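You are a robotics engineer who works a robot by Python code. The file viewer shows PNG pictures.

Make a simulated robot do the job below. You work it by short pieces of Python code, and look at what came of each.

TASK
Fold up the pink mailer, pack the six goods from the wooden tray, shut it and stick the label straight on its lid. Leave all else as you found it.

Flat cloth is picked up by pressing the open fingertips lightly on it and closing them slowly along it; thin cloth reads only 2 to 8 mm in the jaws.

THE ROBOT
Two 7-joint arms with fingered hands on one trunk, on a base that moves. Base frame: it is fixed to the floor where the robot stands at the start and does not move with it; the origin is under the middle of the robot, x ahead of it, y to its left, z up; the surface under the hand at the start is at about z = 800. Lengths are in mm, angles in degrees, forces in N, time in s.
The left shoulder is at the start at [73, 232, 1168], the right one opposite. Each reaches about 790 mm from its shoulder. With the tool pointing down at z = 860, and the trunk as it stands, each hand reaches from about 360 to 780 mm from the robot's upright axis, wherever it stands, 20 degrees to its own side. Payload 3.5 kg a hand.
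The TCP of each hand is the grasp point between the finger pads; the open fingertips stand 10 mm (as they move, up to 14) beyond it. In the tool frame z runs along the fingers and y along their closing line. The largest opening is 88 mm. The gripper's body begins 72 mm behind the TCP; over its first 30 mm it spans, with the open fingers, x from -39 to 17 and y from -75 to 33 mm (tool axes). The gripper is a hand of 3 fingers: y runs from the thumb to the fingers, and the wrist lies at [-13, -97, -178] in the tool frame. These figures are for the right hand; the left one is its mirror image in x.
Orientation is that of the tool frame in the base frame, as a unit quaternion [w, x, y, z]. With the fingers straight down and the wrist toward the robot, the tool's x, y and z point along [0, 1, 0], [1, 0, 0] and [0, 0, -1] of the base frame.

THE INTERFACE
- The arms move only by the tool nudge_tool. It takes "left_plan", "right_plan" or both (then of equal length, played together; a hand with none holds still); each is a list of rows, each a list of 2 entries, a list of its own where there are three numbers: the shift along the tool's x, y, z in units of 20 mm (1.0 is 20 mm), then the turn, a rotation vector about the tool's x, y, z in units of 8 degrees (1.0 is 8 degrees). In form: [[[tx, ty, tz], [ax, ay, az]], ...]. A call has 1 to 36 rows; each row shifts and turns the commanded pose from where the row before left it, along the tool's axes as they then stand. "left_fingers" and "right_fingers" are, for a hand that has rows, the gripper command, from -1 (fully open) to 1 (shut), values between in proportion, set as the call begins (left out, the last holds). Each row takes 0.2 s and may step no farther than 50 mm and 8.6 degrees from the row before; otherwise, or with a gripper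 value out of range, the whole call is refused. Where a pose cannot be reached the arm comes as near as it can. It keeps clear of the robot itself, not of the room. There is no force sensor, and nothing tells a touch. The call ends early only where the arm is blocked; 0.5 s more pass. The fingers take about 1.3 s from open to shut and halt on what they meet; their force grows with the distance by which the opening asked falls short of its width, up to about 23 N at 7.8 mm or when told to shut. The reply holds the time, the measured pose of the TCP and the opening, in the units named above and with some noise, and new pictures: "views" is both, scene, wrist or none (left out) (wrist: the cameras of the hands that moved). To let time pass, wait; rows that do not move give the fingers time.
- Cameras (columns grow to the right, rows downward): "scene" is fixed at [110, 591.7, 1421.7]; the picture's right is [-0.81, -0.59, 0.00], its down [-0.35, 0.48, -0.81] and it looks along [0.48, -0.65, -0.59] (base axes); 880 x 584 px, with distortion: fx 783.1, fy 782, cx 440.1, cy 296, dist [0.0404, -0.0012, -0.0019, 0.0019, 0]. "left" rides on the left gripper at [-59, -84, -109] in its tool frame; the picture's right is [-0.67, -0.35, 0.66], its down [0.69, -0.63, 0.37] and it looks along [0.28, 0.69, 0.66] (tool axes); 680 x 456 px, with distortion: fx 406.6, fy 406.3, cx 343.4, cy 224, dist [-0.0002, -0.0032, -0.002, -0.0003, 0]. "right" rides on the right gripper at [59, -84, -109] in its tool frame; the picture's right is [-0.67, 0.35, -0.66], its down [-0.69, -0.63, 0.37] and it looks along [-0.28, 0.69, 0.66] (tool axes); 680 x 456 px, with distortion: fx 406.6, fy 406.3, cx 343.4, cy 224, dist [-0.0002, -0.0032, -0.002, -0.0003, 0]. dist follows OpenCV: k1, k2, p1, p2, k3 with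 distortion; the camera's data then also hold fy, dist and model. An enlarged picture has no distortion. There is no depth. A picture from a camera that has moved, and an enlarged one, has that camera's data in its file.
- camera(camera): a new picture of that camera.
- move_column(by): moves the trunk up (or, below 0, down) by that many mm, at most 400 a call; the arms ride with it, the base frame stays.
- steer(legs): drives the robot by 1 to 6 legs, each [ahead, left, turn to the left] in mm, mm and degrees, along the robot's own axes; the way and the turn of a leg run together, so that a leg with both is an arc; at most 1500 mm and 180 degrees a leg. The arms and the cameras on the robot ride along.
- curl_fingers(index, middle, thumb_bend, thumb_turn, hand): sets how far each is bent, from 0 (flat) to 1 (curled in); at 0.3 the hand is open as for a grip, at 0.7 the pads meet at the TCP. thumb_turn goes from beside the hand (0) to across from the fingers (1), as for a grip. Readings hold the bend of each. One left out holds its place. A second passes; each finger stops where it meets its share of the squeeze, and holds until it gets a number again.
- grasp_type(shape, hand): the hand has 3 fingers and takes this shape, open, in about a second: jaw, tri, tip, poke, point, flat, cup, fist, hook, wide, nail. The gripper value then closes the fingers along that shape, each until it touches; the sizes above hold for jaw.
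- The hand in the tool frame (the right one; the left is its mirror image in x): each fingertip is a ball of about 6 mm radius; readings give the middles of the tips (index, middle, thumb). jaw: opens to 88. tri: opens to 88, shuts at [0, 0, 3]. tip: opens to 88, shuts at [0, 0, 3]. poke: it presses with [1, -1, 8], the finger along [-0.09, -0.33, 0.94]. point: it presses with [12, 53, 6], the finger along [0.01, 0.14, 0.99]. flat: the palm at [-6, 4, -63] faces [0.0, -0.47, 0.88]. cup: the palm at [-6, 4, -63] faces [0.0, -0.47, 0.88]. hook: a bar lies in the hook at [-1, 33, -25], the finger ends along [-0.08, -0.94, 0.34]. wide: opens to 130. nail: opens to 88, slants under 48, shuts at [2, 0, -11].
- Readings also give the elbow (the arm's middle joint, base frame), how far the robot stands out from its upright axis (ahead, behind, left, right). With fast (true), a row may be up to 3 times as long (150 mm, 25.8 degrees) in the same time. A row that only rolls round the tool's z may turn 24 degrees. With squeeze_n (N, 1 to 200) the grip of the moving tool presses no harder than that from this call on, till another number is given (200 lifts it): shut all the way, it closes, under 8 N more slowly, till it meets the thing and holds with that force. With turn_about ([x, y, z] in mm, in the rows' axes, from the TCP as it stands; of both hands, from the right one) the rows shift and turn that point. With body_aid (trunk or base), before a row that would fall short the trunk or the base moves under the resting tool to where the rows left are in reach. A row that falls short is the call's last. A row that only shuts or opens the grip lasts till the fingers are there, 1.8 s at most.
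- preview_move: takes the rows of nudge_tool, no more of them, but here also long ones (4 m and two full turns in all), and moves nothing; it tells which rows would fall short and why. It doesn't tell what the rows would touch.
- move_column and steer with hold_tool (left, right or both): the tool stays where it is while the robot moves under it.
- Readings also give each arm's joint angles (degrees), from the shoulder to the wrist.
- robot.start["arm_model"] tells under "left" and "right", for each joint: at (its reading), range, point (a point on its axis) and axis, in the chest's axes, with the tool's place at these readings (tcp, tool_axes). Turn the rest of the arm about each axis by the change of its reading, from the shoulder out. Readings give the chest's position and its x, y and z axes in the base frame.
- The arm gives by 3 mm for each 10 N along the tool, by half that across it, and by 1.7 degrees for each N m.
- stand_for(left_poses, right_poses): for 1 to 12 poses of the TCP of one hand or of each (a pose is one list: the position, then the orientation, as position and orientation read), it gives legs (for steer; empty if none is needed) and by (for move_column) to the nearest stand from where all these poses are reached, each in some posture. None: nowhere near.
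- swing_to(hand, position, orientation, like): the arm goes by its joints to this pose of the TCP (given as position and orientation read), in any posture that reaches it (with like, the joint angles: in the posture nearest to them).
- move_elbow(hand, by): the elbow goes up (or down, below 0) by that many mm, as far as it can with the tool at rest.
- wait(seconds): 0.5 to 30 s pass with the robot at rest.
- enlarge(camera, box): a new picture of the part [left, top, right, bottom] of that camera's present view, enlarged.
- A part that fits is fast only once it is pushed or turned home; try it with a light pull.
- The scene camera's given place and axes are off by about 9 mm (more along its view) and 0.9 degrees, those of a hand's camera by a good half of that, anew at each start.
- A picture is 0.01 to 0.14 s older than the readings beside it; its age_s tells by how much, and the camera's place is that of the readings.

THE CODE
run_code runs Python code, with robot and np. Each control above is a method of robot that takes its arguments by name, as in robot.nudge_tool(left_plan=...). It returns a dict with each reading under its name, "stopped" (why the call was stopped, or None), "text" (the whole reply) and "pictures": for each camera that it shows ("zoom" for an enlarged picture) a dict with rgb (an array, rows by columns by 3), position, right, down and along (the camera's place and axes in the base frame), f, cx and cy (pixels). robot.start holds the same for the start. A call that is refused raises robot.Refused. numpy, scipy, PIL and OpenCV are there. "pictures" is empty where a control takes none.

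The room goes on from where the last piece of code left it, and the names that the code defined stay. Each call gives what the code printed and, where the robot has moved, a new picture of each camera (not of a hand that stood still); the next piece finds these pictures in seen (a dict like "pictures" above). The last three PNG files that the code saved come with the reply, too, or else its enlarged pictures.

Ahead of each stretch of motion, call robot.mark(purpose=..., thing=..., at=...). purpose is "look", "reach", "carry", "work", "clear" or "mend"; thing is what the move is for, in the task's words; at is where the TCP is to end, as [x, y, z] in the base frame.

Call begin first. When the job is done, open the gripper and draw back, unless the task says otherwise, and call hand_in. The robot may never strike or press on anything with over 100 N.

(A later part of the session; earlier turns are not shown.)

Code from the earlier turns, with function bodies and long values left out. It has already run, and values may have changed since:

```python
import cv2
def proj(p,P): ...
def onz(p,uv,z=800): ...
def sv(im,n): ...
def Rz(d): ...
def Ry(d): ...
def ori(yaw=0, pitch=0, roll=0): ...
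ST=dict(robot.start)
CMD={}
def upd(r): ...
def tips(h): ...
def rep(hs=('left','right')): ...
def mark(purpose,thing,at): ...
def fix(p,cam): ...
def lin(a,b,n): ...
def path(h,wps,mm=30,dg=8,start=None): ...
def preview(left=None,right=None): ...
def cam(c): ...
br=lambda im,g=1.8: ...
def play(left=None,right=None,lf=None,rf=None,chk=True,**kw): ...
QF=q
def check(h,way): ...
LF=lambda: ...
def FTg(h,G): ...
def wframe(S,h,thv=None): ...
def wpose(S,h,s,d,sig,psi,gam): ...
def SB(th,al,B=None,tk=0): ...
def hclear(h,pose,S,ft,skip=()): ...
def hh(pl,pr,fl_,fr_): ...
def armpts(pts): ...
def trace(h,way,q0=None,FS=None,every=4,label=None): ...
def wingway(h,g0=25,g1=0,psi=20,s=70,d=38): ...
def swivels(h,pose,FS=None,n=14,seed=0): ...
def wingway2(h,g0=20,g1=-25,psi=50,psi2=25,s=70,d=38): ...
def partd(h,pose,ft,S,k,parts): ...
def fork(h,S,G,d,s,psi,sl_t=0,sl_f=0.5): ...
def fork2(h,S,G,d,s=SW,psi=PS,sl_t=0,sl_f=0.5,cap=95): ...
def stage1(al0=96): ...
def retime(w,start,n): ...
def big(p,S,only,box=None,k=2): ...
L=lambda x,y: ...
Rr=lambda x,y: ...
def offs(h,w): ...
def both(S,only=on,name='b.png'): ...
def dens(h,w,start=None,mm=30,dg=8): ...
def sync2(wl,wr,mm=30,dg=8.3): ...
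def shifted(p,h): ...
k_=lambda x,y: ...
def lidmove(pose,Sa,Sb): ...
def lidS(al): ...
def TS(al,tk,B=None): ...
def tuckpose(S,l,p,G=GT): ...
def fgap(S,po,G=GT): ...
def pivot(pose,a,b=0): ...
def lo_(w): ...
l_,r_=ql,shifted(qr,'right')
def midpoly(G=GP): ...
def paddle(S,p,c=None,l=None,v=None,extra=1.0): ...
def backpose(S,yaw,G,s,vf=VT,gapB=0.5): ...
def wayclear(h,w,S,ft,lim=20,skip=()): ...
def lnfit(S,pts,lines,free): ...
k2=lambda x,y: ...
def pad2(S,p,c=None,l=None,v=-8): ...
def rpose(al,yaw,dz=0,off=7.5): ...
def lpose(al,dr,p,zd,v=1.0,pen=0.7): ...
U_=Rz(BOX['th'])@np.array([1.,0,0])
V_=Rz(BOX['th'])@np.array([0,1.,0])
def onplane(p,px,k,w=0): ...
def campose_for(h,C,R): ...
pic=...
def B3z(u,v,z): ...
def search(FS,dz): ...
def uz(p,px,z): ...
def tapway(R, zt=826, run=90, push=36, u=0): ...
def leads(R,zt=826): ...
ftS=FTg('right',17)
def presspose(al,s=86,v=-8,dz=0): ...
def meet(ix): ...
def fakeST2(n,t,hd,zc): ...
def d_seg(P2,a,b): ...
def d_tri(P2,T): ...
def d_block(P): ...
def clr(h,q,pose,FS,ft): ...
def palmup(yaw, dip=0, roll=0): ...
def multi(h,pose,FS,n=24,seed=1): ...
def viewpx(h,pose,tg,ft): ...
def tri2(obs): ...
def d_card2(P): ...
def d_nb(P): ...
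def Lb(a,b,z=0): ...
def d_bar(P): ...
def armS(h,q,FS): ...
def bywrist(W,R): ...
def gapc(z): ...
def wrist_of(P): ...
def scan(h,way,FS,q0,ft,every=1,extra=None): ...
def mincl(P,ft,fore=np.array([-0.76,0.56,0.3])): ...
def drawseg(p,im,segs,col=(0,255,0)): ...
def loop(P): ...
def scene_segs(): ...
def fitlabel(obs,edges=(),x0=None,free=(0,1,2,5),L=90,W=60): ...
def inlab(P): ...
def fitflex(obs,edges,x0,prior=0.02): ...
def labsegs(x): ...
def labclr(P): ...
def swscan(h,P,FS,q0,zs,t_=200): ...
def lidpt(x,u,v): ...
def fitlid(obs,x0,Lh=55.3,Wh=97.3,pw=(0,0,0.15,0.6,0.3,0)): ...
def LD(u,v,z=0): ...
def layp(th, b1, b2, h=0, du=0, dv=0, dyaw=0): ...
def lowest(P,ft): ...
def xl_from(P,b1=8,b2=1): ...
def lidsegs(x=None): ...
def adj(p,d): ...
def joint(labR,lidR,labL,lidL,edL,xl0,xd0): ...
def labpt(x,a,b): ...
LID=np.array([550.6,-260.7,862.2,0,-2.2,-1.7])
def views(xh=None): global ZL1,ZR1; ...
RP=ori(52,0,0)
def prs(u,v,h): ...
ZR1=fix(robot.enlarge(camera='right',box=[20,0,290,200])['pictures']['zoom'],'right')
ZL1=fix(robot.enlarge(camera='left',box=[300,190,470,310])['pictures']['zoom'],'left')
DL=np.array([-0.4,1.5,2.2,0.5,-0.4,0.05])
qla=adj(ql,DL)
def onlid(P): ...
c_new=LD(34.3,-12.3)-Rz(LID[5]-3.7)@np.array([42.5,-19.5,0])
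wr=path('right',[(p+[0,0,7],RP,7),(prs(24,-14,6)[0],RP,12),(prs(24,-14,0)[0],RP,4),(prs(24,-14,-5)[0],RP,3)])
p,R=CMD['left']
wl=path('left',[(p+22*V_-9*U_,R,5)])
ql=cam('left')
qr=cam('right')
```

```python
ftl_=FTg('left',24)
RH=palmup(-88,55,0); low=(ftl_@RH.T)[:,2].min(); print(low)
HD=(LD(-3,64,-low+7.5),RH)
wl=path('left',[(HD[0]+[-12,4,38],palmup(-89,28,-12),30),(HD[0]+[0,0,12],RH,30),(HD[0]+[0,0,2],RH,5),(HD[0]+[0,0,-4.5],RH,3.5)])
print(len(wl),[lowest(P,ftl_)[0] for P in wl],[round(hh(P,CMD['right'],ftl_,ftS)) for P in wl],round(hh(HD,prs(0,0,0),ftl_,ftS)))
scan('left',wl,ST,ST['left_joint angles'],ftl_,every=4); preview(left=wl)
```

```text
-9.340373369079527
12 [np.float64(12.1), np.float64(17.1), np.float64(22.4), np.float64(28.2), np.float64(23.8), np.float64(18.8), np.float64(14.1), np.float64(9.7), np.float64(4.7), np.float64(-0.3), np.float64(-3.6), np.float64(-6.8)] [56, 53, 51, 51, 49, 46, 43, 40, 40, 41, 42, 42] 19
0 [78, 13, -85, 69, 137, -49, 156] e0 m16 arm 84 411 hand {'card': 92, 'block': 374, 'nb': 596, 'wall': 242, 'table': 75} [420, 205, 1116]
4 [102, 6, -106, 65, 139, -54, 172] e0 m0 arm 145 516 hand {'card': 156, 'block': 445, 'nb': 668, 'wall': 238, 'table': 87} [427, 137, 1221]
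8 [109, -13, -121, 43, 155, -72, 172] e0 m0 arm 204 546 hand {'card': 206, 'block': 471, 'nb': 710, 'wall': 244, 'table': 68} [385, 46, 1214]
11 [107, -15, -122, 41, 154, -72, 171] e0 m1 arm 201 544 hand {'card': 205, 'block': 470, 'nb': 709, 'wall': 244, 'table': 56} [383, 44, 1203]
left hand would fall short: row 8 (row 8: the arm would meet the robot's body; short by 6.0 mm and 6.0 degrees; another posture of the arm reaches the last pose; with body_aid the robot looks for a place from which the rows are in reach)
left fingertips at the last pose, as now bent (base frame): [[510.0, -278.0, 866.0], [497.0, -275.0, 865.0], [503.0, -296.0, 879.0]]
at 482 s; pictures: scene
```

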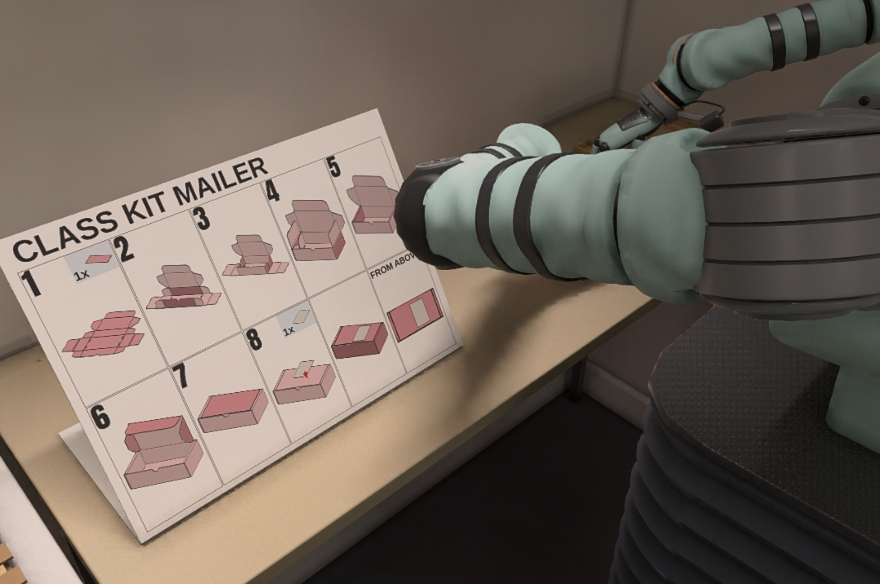

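```python
ZP=870.3
def pat(u,v,z): return (np.r_[LD(u,v)[:2],z],RP)
def pats(pts,start):
    out=[]; cur=start[0]
    for u,v in pts:
        up=7 if u>0 else 9; tgt=pat(u,v,ZP)[0]
        out+=[(np.r_[cur[:2],873+5],RP),(np.r_[tgt[:2],873+up],RP),(np.r_[tgt[:2],873+1.5],RP),(tgt,RP),(tgt,RP)]; cur=tgt
    return out
wr=pats([(3,-19),(-17,-19),(-37,-19)],CMD['right'])
p,R=CMD['left']; LB=(p+70*V_+12*U_+[0,0,35],palmup(-92,4,-14)); wl=lin((p,R),LB,5); wl+=[LB]*(len(wr)-5)
print([round(hh(a,b_,ftl_,ftS)) for a,b_ in zip(wl,wr)]); scan('left',wl[:5],ST,ST['left_joint angles'],ftl_,every=4); preview(left=wl,right=wr)
```

```text
[66, 63, 72, 84, 98, 97, 91, 91, 92, 92, 91, 89, 89, 90, 90]
0 [72, 15, -81, 71, 138, -49, 150] e0 m22 arm 70 383 hand {'card': 74, 'block': 356, 'nb': 573, 'wall': 246, 'table': 77} [412, 225, 1095]
4 [76, 27, -84, 85, 130, -43, 152] e0 m20 arm 64 360 hand {'card': 57, 'block': 336, 'nb': 536, 'wall': 247, 'table': 102} [418, 282, 1131]
every row is in reach
left fingertips at the last pose, as now bent (base frame): [[486.0, -234.0, 929.0], [472.0, -231.0, 932.0], [486.0, -236.0, 953.0]]
right fingertips at the last pose, as now bent (base frame): [[450.0, -347.0, 867.0], [460.0, -357.0, 867.0], [442.0, -360.0, 868.0]]
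at 482 s; pictures: scene
```

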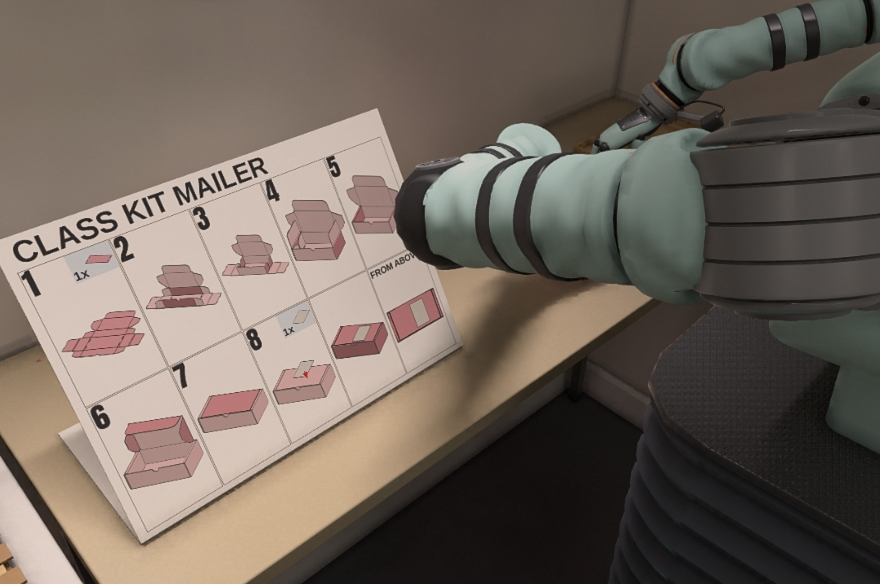

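```python
mark('work','label',wr[-1][0]); play(left=wl,right=wr,chk=False); rep(['left','right'])
ql=cam('left'); qr=cam('right'); px=proj(ql,LD(0,-19)[None])[0]; print(px)
ZL1=fix(robot.enlarge(camera='left',box=[int(px[0]-110),int(px[1]-75),int(px[0]+110),int(px[1]+75)])['pictures']['zoom'],'left'); sv(br(ZL1['rgb'],1.3),'a.png')
```

```text
left T [ 518.8 -137.5  941. ] err [ 1.4  0.3 -0.2] rot [0.2 0.2 0.6] gap 9.7 bend [0.65, 0.65, 0.66, 1.0] 
   tips [[521.2, -139.9, 929.6], [506.6, -139.6, 931.5], [521.6, -141.6, 952.9]] q [78, 28, -85, 87, 130, -41, 152] elb [ 422.  286. 1140.]
right T [ 504.7 -267.1  870.5] err [-0.8 -1.1  0.2] rot [ 0.1 -0.2  0.2] gap 4.7 bend [0.68, 0.68, 0.67, 1.0] 
   tips [[505.5, -257.7, 866.8], [516.5, -266.1, 867.8], [500.1, -273.5, 869.3]] q [34, 83, -56, 120, 82, -35, 7] elb [ 267. -534. 1170.]
[497.9295416  227.21293614]
at 485 s; pictures: scene, right, left, a.png
```

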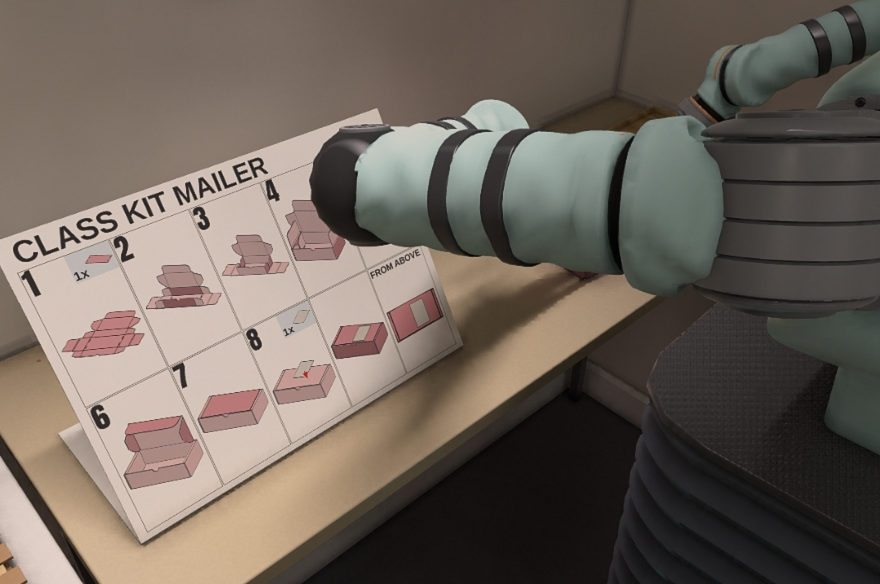

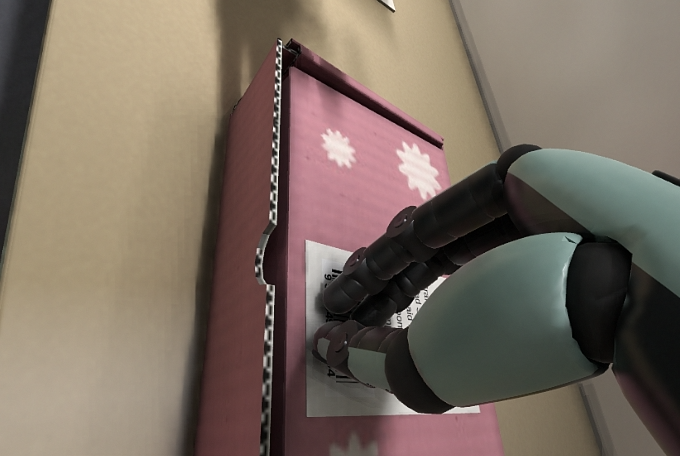

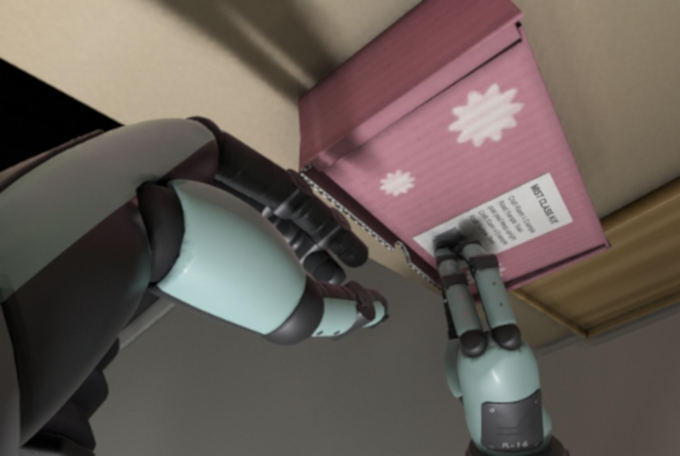

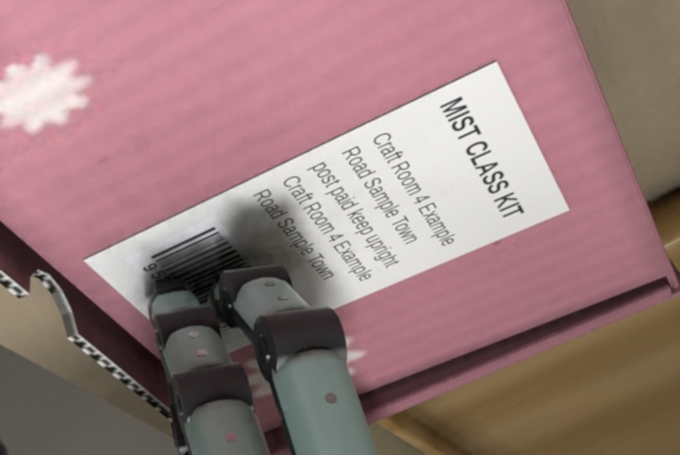

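```python
cs=[onlid(onz(qr,np.array([305,240.]),860.4)),onlid(onz(qr,np.array([306,417.]),860.4)),onlid(onz(adj(ZL1,DL),np.array([497,61.]),863.8)),onlid(onz(adj(ZL1,DL),np.array([569,209.]),863.8))]; print(cs)
vc=(cs[0][1]+cs[1][1])/2; uf=(cs[0][0]+cs[1][0])/2
def pats(pts,start):
    out=[]; cur=start[0]
    for u,v in pts:
        s_=LD(u,v,11.9); tgt=s_+[0,0,-5]
        out+=[(np.r_[cur[:2],877],RP),(s_+[0,0,5],RP),(s_+[0,0,-1],RP),(tgt,RP),(tgt,RP)]; cur=tgt
    return out
pts=[(uf+11,vc-19),(uf+42,vc-19),(uf+74,vc-19),(uf+74,vc+18),(uf+42,vc+18),(uf+11,vc+18)]
wr=pats(pts,CMD['right']); print(len(wr),min(hh(CMD['left'],b_,ftl_,ftS) for b_ in wr))
mark('work','label',wr[-1][0]); play(right=wr); rep(['right'])
ZL1=fix(robot.enlarge(camera='left',box=[388,152,608,302])['pictures']['zoom'],'left'); sv(br(ZL1['rgb'],1.3),'a.png')
```

```text
[array([-46.5,  12.4,  -0. ]), array([-47.8, -46.7,   0. ]), array([42.3, 11.6, -0. ]), array([ 40.9, -46.4,   0. ])]
30 69.34561408281103
right 30 rows; ik err 0.0, limit margin 24, elbow t min -538, forearm clear 213, end q [35, 79, -55, 119, 78, -39, 12] elbow [ 277. -528. 1150.]
right T [ 507.8 -246.5  869.9] err [-0.3 -0.1  2.2] rot [ 0.1 -0.4  0.2] gap 5.6 bend [0.68, 0.69, 0.67, 1.0] 
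   tips [[509.0, -236.5, 867.2], [519.7, -245.4, 867.2], [503.3, -252.8, 868.7]] q [37, 80, -58, 120, 77, -37, 13] elb [ 278. -528. 1160.]
at 491 s; pictures: scene, right, a.png
```

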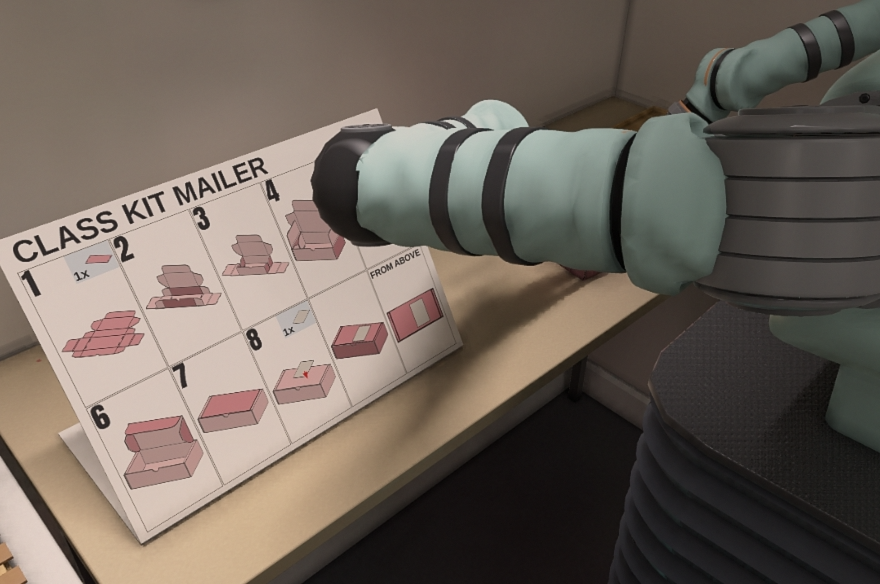

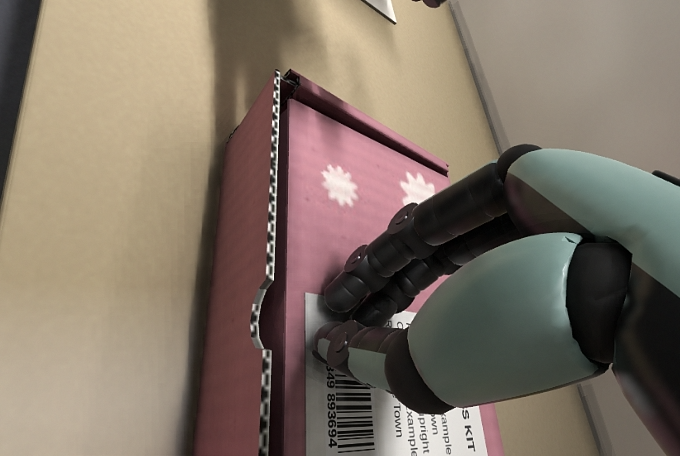

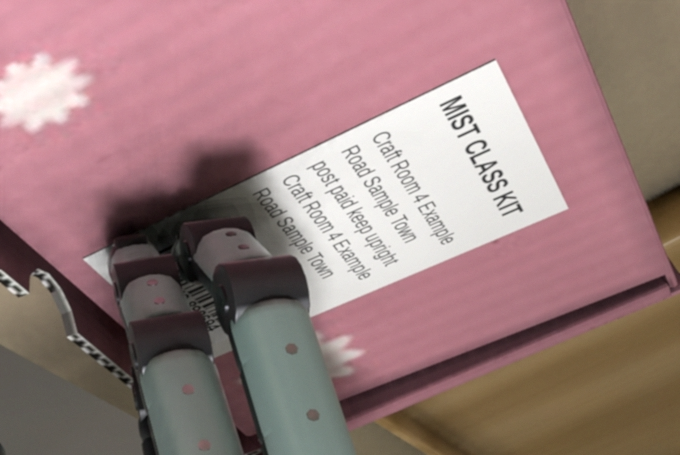

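```python
p,R=CMD['right']; RC=(np.array([505,-365,1015.]),ori(36,0,0))
wr=path('right',[(p+[0,0,14],R,7),(p+[0,-15,60],R,25),RC],mm=38)
LC_=(np.array([520,-95,1030.]),palmup(-98,8,-14)); wl=lin(CMD['left'],LC_,len(wr))
scan('left',wl,ST,ST['left_joint angles'],FTg('left',100),every=4); check('right',wr); preview(left=wl,right=wr)
mark('clear','pink mailer',RC[0])
play(left=wl[:3],right=wr[:3],lf=-1.0,chk=False) if False else None
play(left=wl,right=wr,lf=-1.0,rf=-1.0,chk=False); rep(['left','right'])
qr=cam('right'); Z_r=fix(robot.enlarge(camera='right',box=[20,20,340,400])['pictures']['zoom'],'right'); sv(br(Z_r['rgb'],1.2),'a.png')
```

```text
0 [78, 28, -84, 86, 132, -44, 151] e0 m21 arm 66 366 hand {'card': 59, 'block': 338, 'nb': 536, 'wall': 246, 'table': 95} [420, 286, 1144]
4 [83, 34, -83, 90, 138, -51, 153] e0 m19 arm 75 379 hand {'card': 68, 'block': 349, 'nb': 538, 'wall': 239, 'table': 139} [422, 303, 1178]
7 [86, 37, -81, 91, 142, -57, 155] e0 m17 arm 85 391 hand {'card': 78, 'block': 362, 'nb': 533, 'wall': 234, 'table': 173} [421, 314, 1202]
right 8 rows; ik err 0.0, limit margin 19, elbow t min -543, forearm clear 224, end q [41, 113, -54, 123, 117, -33, -4] elbow [ 193. -536. 1310.]
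every row is in reach
left fingertips at the last pose, as now bent (base frame): [[495.0, -191.0, 1018.0], [482.0, -187.0, 1020.0], [495.0, -195.0, 1041.0]]
right fingertips at the last pose, as now bent (base frame): [[434.0, -444.0, 1012.0], [440.0, -457.0, 1012.0], [422.0, -455.0, 1013.0]]
left T [ 518.8  -95.6 1031.3] err [-1.2 -0.6  1.3] rot [ 0.3 -0.1  0.6] gap 80.4 bend [0.31, 0.3, 0.34, 0.98] 
   tips [[512.2, -89.7, 982.5], [498.8, -89.2, 985.3], [530.3, -104.1, 1078.3]] q [87, 38, -81, 93, 141, -56, 156] elb [ 423.  319. 1206.]
right T [ 506.5 -366.5 1014.3] err [ 1.5 -1.5 -0.7] rot [-0.1 -0.2  0.2] gap 86.9 bend [0.32, 0.3, 0.3, 0.97] 
   tips [[541.5, -335.1, 1011.9], [552.3, -344.0, 1011.5], [465.2, -396.5, 1013.2]] q [39, 113, -52, 124, 116, -32, -4] elb [ 190. -537. 1313.]
at 494 s; pictures: scene, right, left, a.png
```

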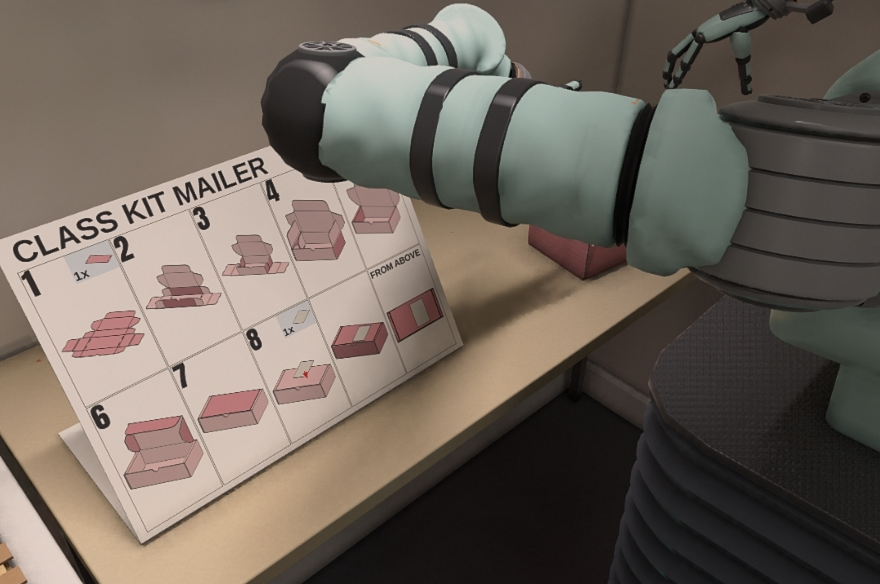

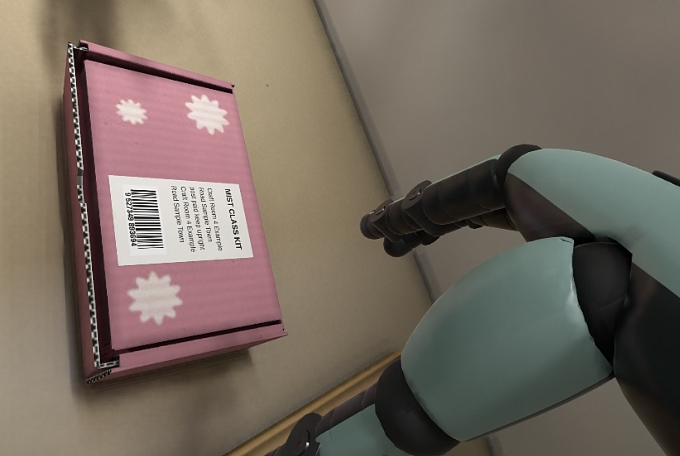

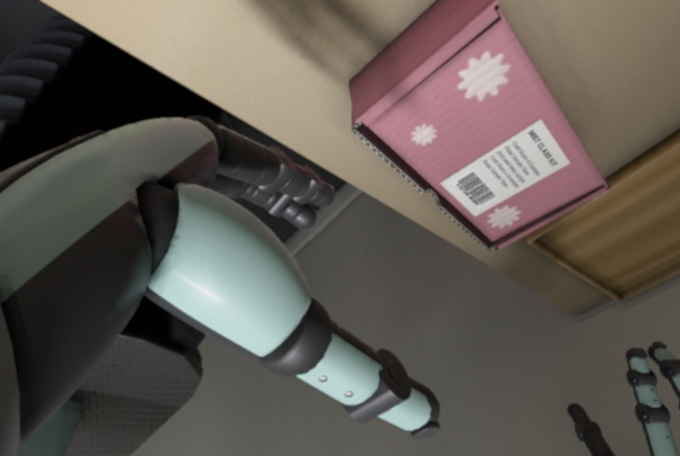

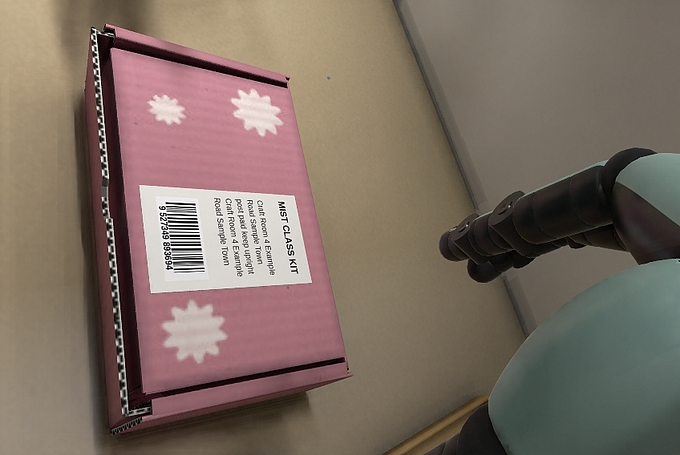

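```python
Hm=cv2.getPerspectiveTransform(np.float32([(111,48),(288,88),(344,358),(143,393)]),np.float32([(-55.3,96.8),(55.3,96.8),(55.3,-96.8),(-55.3,-96.8)]))
Lc=cv2.perspectiveTransform(np.float32([[(139,185),(294,196),(311,283),(151,293)]]),Hm)[0]; print(Lc.round(1))
print('angles',[round(float((np.degrees(np.arctan2(*(Lc[(i+1)%4]-Lc[i])[::-1]))+45)%90-45),1) for i in range(4)])
A0=fix(robot.enlarge(camera='right',box=[50,290,200,400])['pictures']['zoom'],'right')
r=upd(robot.wait(seconds=5))
A1=fix(robot.enlarge(camera='right',box=[50,290,200,400])['pictures']['zoom'],'right')
sv(np.vstack([br(A0['rgb'],1.5),br(A1['rgb'],1.5)]),'a.png')
A2=fix(robot.enlarge(camera='right',box=[80,150,280,285])['pictures']['zoom'],'right'); sv(A2['rgb'],'b.png')
A3=fix(robot.enlarge(camera='left',box=[330,0,680,330])['pictures']['zoom'],'left'); sv(br(A3['rgb'],1.3),'c.png')
```

```text
[[-48.   10.6]
 [ 43.   10.7]
 [ 42.9 -48.5]
 [-47.6 -49.2]]
angles [0.1, -0.1, 0.4, 0.4]
at 503 s; pictures: scene, a.png, b.png, c.png
```

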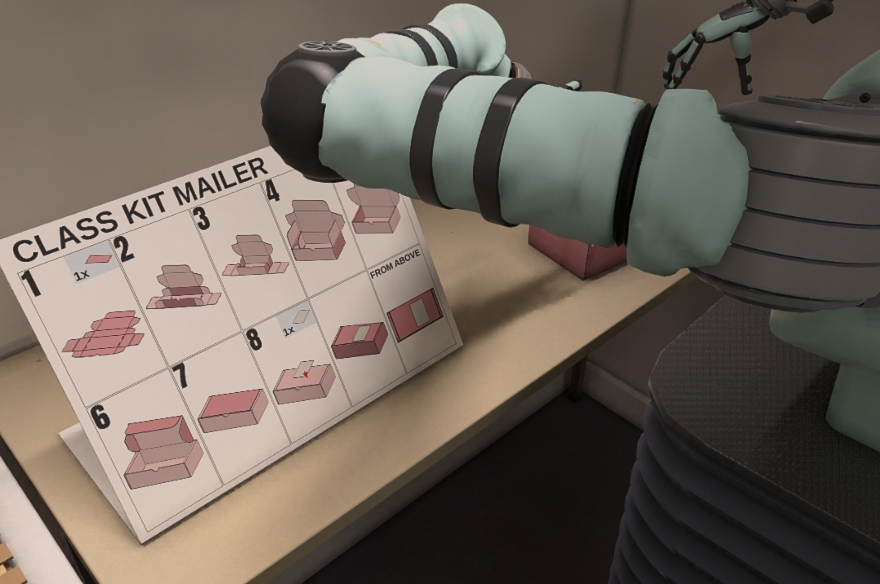

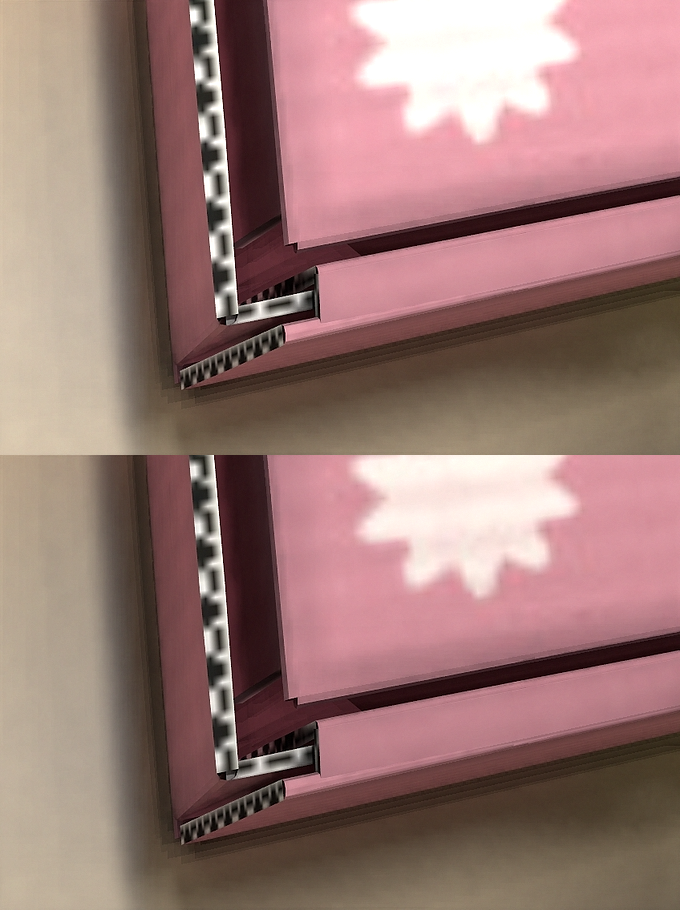

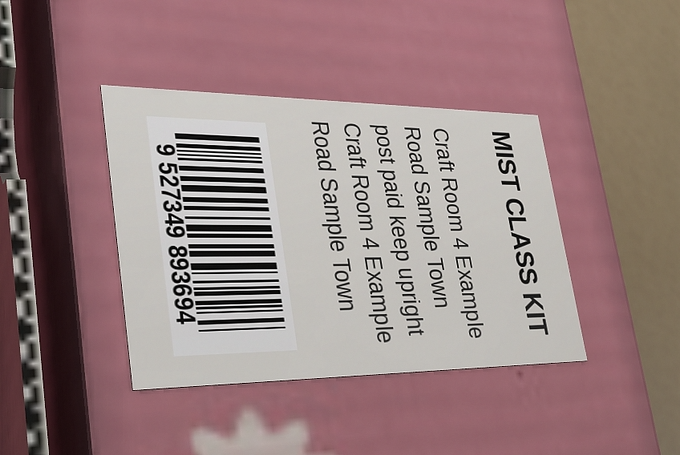

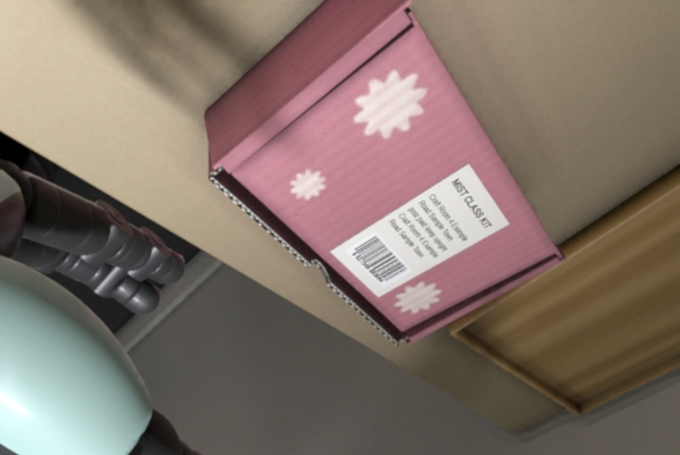

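```python
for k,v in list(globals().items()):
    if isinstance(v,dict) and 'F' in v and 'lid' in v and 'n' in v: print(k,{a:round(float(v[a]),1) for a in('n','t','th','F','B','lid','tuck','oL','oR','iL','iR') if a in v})
for nm,px,z_ in[('F top inner',(238,315),862),('F top outer',(217,317),862),('strip front',(319,320),864),('outer wall top front',(285,327),862),('foot',(180,372),801.5),('lid corner',(290,243),860)]:
    print(nm,onlid(onz(A0,np.array(px,float),z_)))
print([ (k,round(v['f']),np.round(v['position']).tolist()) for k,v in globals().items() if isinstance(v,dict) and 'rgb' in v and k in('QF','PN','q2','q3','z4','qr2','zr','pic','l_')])
sv(np.vstack([br(QF['rgb'],1.3)]),'a.png'); sv(np.vstack([br(pic['rgb'],1.3),br(l_['rgb'],1.3)]),'b.png')
```

```text
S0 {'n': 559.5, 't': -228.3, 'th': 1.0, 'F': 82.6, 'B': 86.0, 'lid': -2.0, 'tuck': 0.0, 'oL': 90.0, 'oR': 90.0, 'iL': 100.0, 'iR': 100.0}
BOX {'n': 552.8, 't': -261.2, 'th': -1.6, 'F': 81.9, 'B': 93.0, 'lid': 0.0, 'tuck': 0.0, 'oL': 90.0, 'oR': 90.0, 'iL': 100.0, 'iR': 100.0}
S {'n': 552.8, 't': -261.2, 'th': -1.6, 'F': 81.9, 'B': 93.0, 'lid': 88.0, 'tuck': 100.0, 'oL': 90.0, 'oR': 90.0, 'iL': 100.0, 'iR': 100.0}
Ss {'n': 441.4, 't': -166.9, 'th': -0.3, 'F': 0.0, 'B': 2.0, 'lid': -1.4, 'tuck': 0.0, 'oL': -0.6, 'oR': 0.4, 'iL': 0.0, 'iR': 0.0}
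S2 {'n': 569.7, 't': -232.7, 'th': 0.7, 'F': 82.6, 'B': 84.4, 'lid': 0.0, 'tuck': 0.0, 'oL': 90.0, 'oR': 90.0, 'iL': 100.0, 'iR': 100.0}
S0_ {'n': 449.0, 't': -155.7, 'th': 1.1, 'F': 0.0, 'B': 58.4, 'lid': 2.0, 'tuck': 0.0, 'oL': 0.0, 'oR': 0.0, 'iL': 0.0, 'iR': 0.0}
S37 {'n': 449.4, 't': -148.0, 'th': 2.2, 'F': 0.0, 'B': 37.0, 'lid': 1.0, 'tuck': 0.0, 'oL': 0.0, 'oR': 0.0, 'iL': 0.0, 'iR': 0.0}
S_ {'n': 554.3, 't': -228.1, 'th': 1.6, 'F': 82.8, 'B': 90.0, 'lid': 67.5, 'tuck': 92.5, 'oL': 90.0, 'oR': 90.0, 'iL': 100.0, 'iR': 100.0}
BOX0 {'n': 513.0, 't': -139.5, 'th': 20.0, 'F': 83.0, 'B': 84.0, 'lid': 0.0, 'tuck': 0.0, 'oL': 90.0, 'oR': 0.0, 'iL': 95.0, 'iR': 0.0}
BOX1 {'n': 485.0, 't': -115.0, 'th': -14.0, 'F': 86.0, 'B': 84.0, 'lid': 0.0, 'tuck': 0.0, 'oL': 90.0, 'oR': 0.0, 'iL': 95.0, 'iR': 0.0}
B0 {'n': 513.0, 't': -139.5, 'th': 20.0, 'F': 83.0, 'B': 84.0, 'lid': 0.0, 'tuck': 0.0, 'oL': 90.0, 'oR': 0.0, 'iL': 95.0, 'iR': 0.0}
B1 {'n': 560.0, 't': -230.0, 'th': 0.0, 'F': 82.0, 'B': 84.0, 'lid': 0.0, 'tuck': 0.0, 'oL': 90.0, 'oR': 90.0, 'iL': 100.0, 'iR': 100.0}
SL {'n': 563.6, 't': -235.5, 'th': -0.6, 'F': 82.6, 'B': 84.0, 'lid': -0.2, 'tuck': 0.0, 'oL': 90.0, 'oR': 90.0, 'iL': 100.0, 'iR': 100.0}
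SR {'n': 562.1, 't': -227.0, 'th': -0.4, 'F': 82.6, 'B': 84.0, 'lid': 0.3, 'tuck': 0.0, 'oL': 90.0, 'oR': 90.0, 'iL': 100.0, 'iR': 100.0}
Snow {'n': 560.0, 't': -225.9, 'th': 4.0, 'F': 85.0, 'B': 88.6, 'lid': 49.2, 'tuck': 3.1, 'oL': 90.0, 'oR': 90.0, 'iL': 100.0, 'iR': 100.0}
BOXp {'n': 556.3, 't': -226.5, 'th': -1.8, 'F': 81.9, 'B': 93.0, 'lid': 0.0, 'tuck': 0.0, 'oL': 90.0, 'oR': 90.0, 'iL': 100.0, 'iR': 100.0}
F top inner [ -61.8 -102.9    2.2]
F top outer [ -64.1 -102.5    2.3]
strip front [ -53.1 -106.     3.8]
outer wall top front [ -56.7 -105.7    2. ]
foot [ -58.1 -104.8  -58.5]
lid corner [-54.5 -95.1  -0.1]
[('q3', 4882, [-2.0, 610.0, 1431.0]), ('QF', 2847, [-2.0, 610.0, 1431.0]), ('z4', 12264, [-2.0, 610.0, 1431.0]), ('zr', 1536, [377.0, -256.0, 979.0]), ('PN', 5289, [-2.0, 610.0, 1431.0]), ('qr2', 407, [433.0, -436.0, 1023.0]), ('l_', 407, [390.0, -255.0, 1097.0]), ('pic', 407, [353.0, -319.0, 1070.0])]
at 503 s; pictures: a.png, b.png
```

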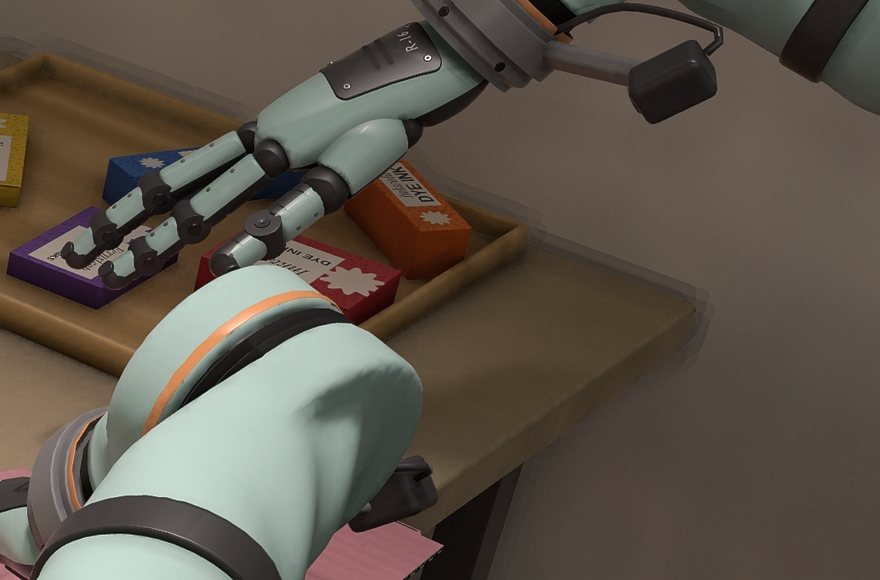

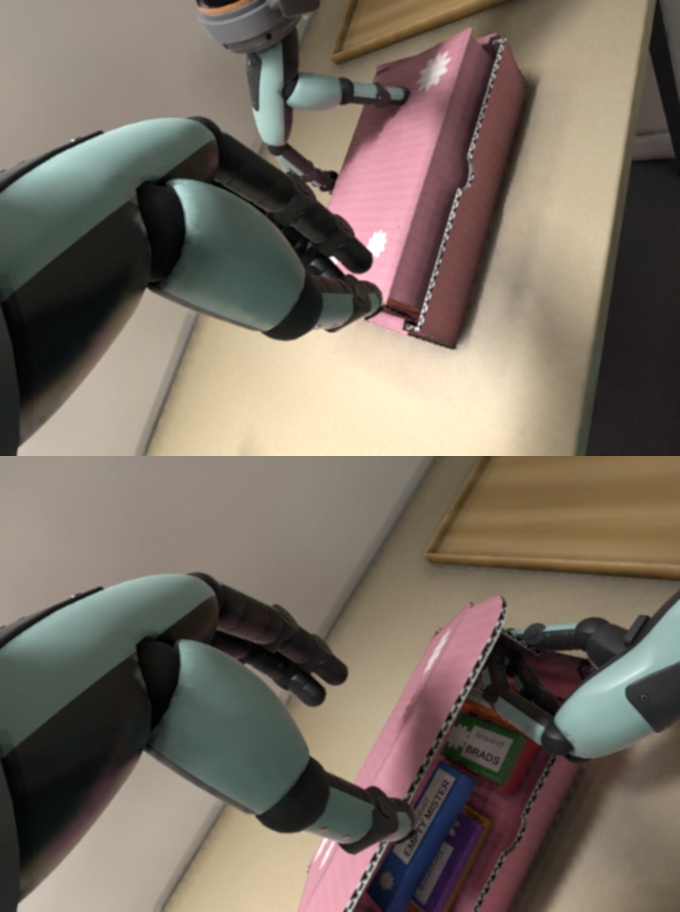

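Request:
hand_in()

```text
Handed in.
```

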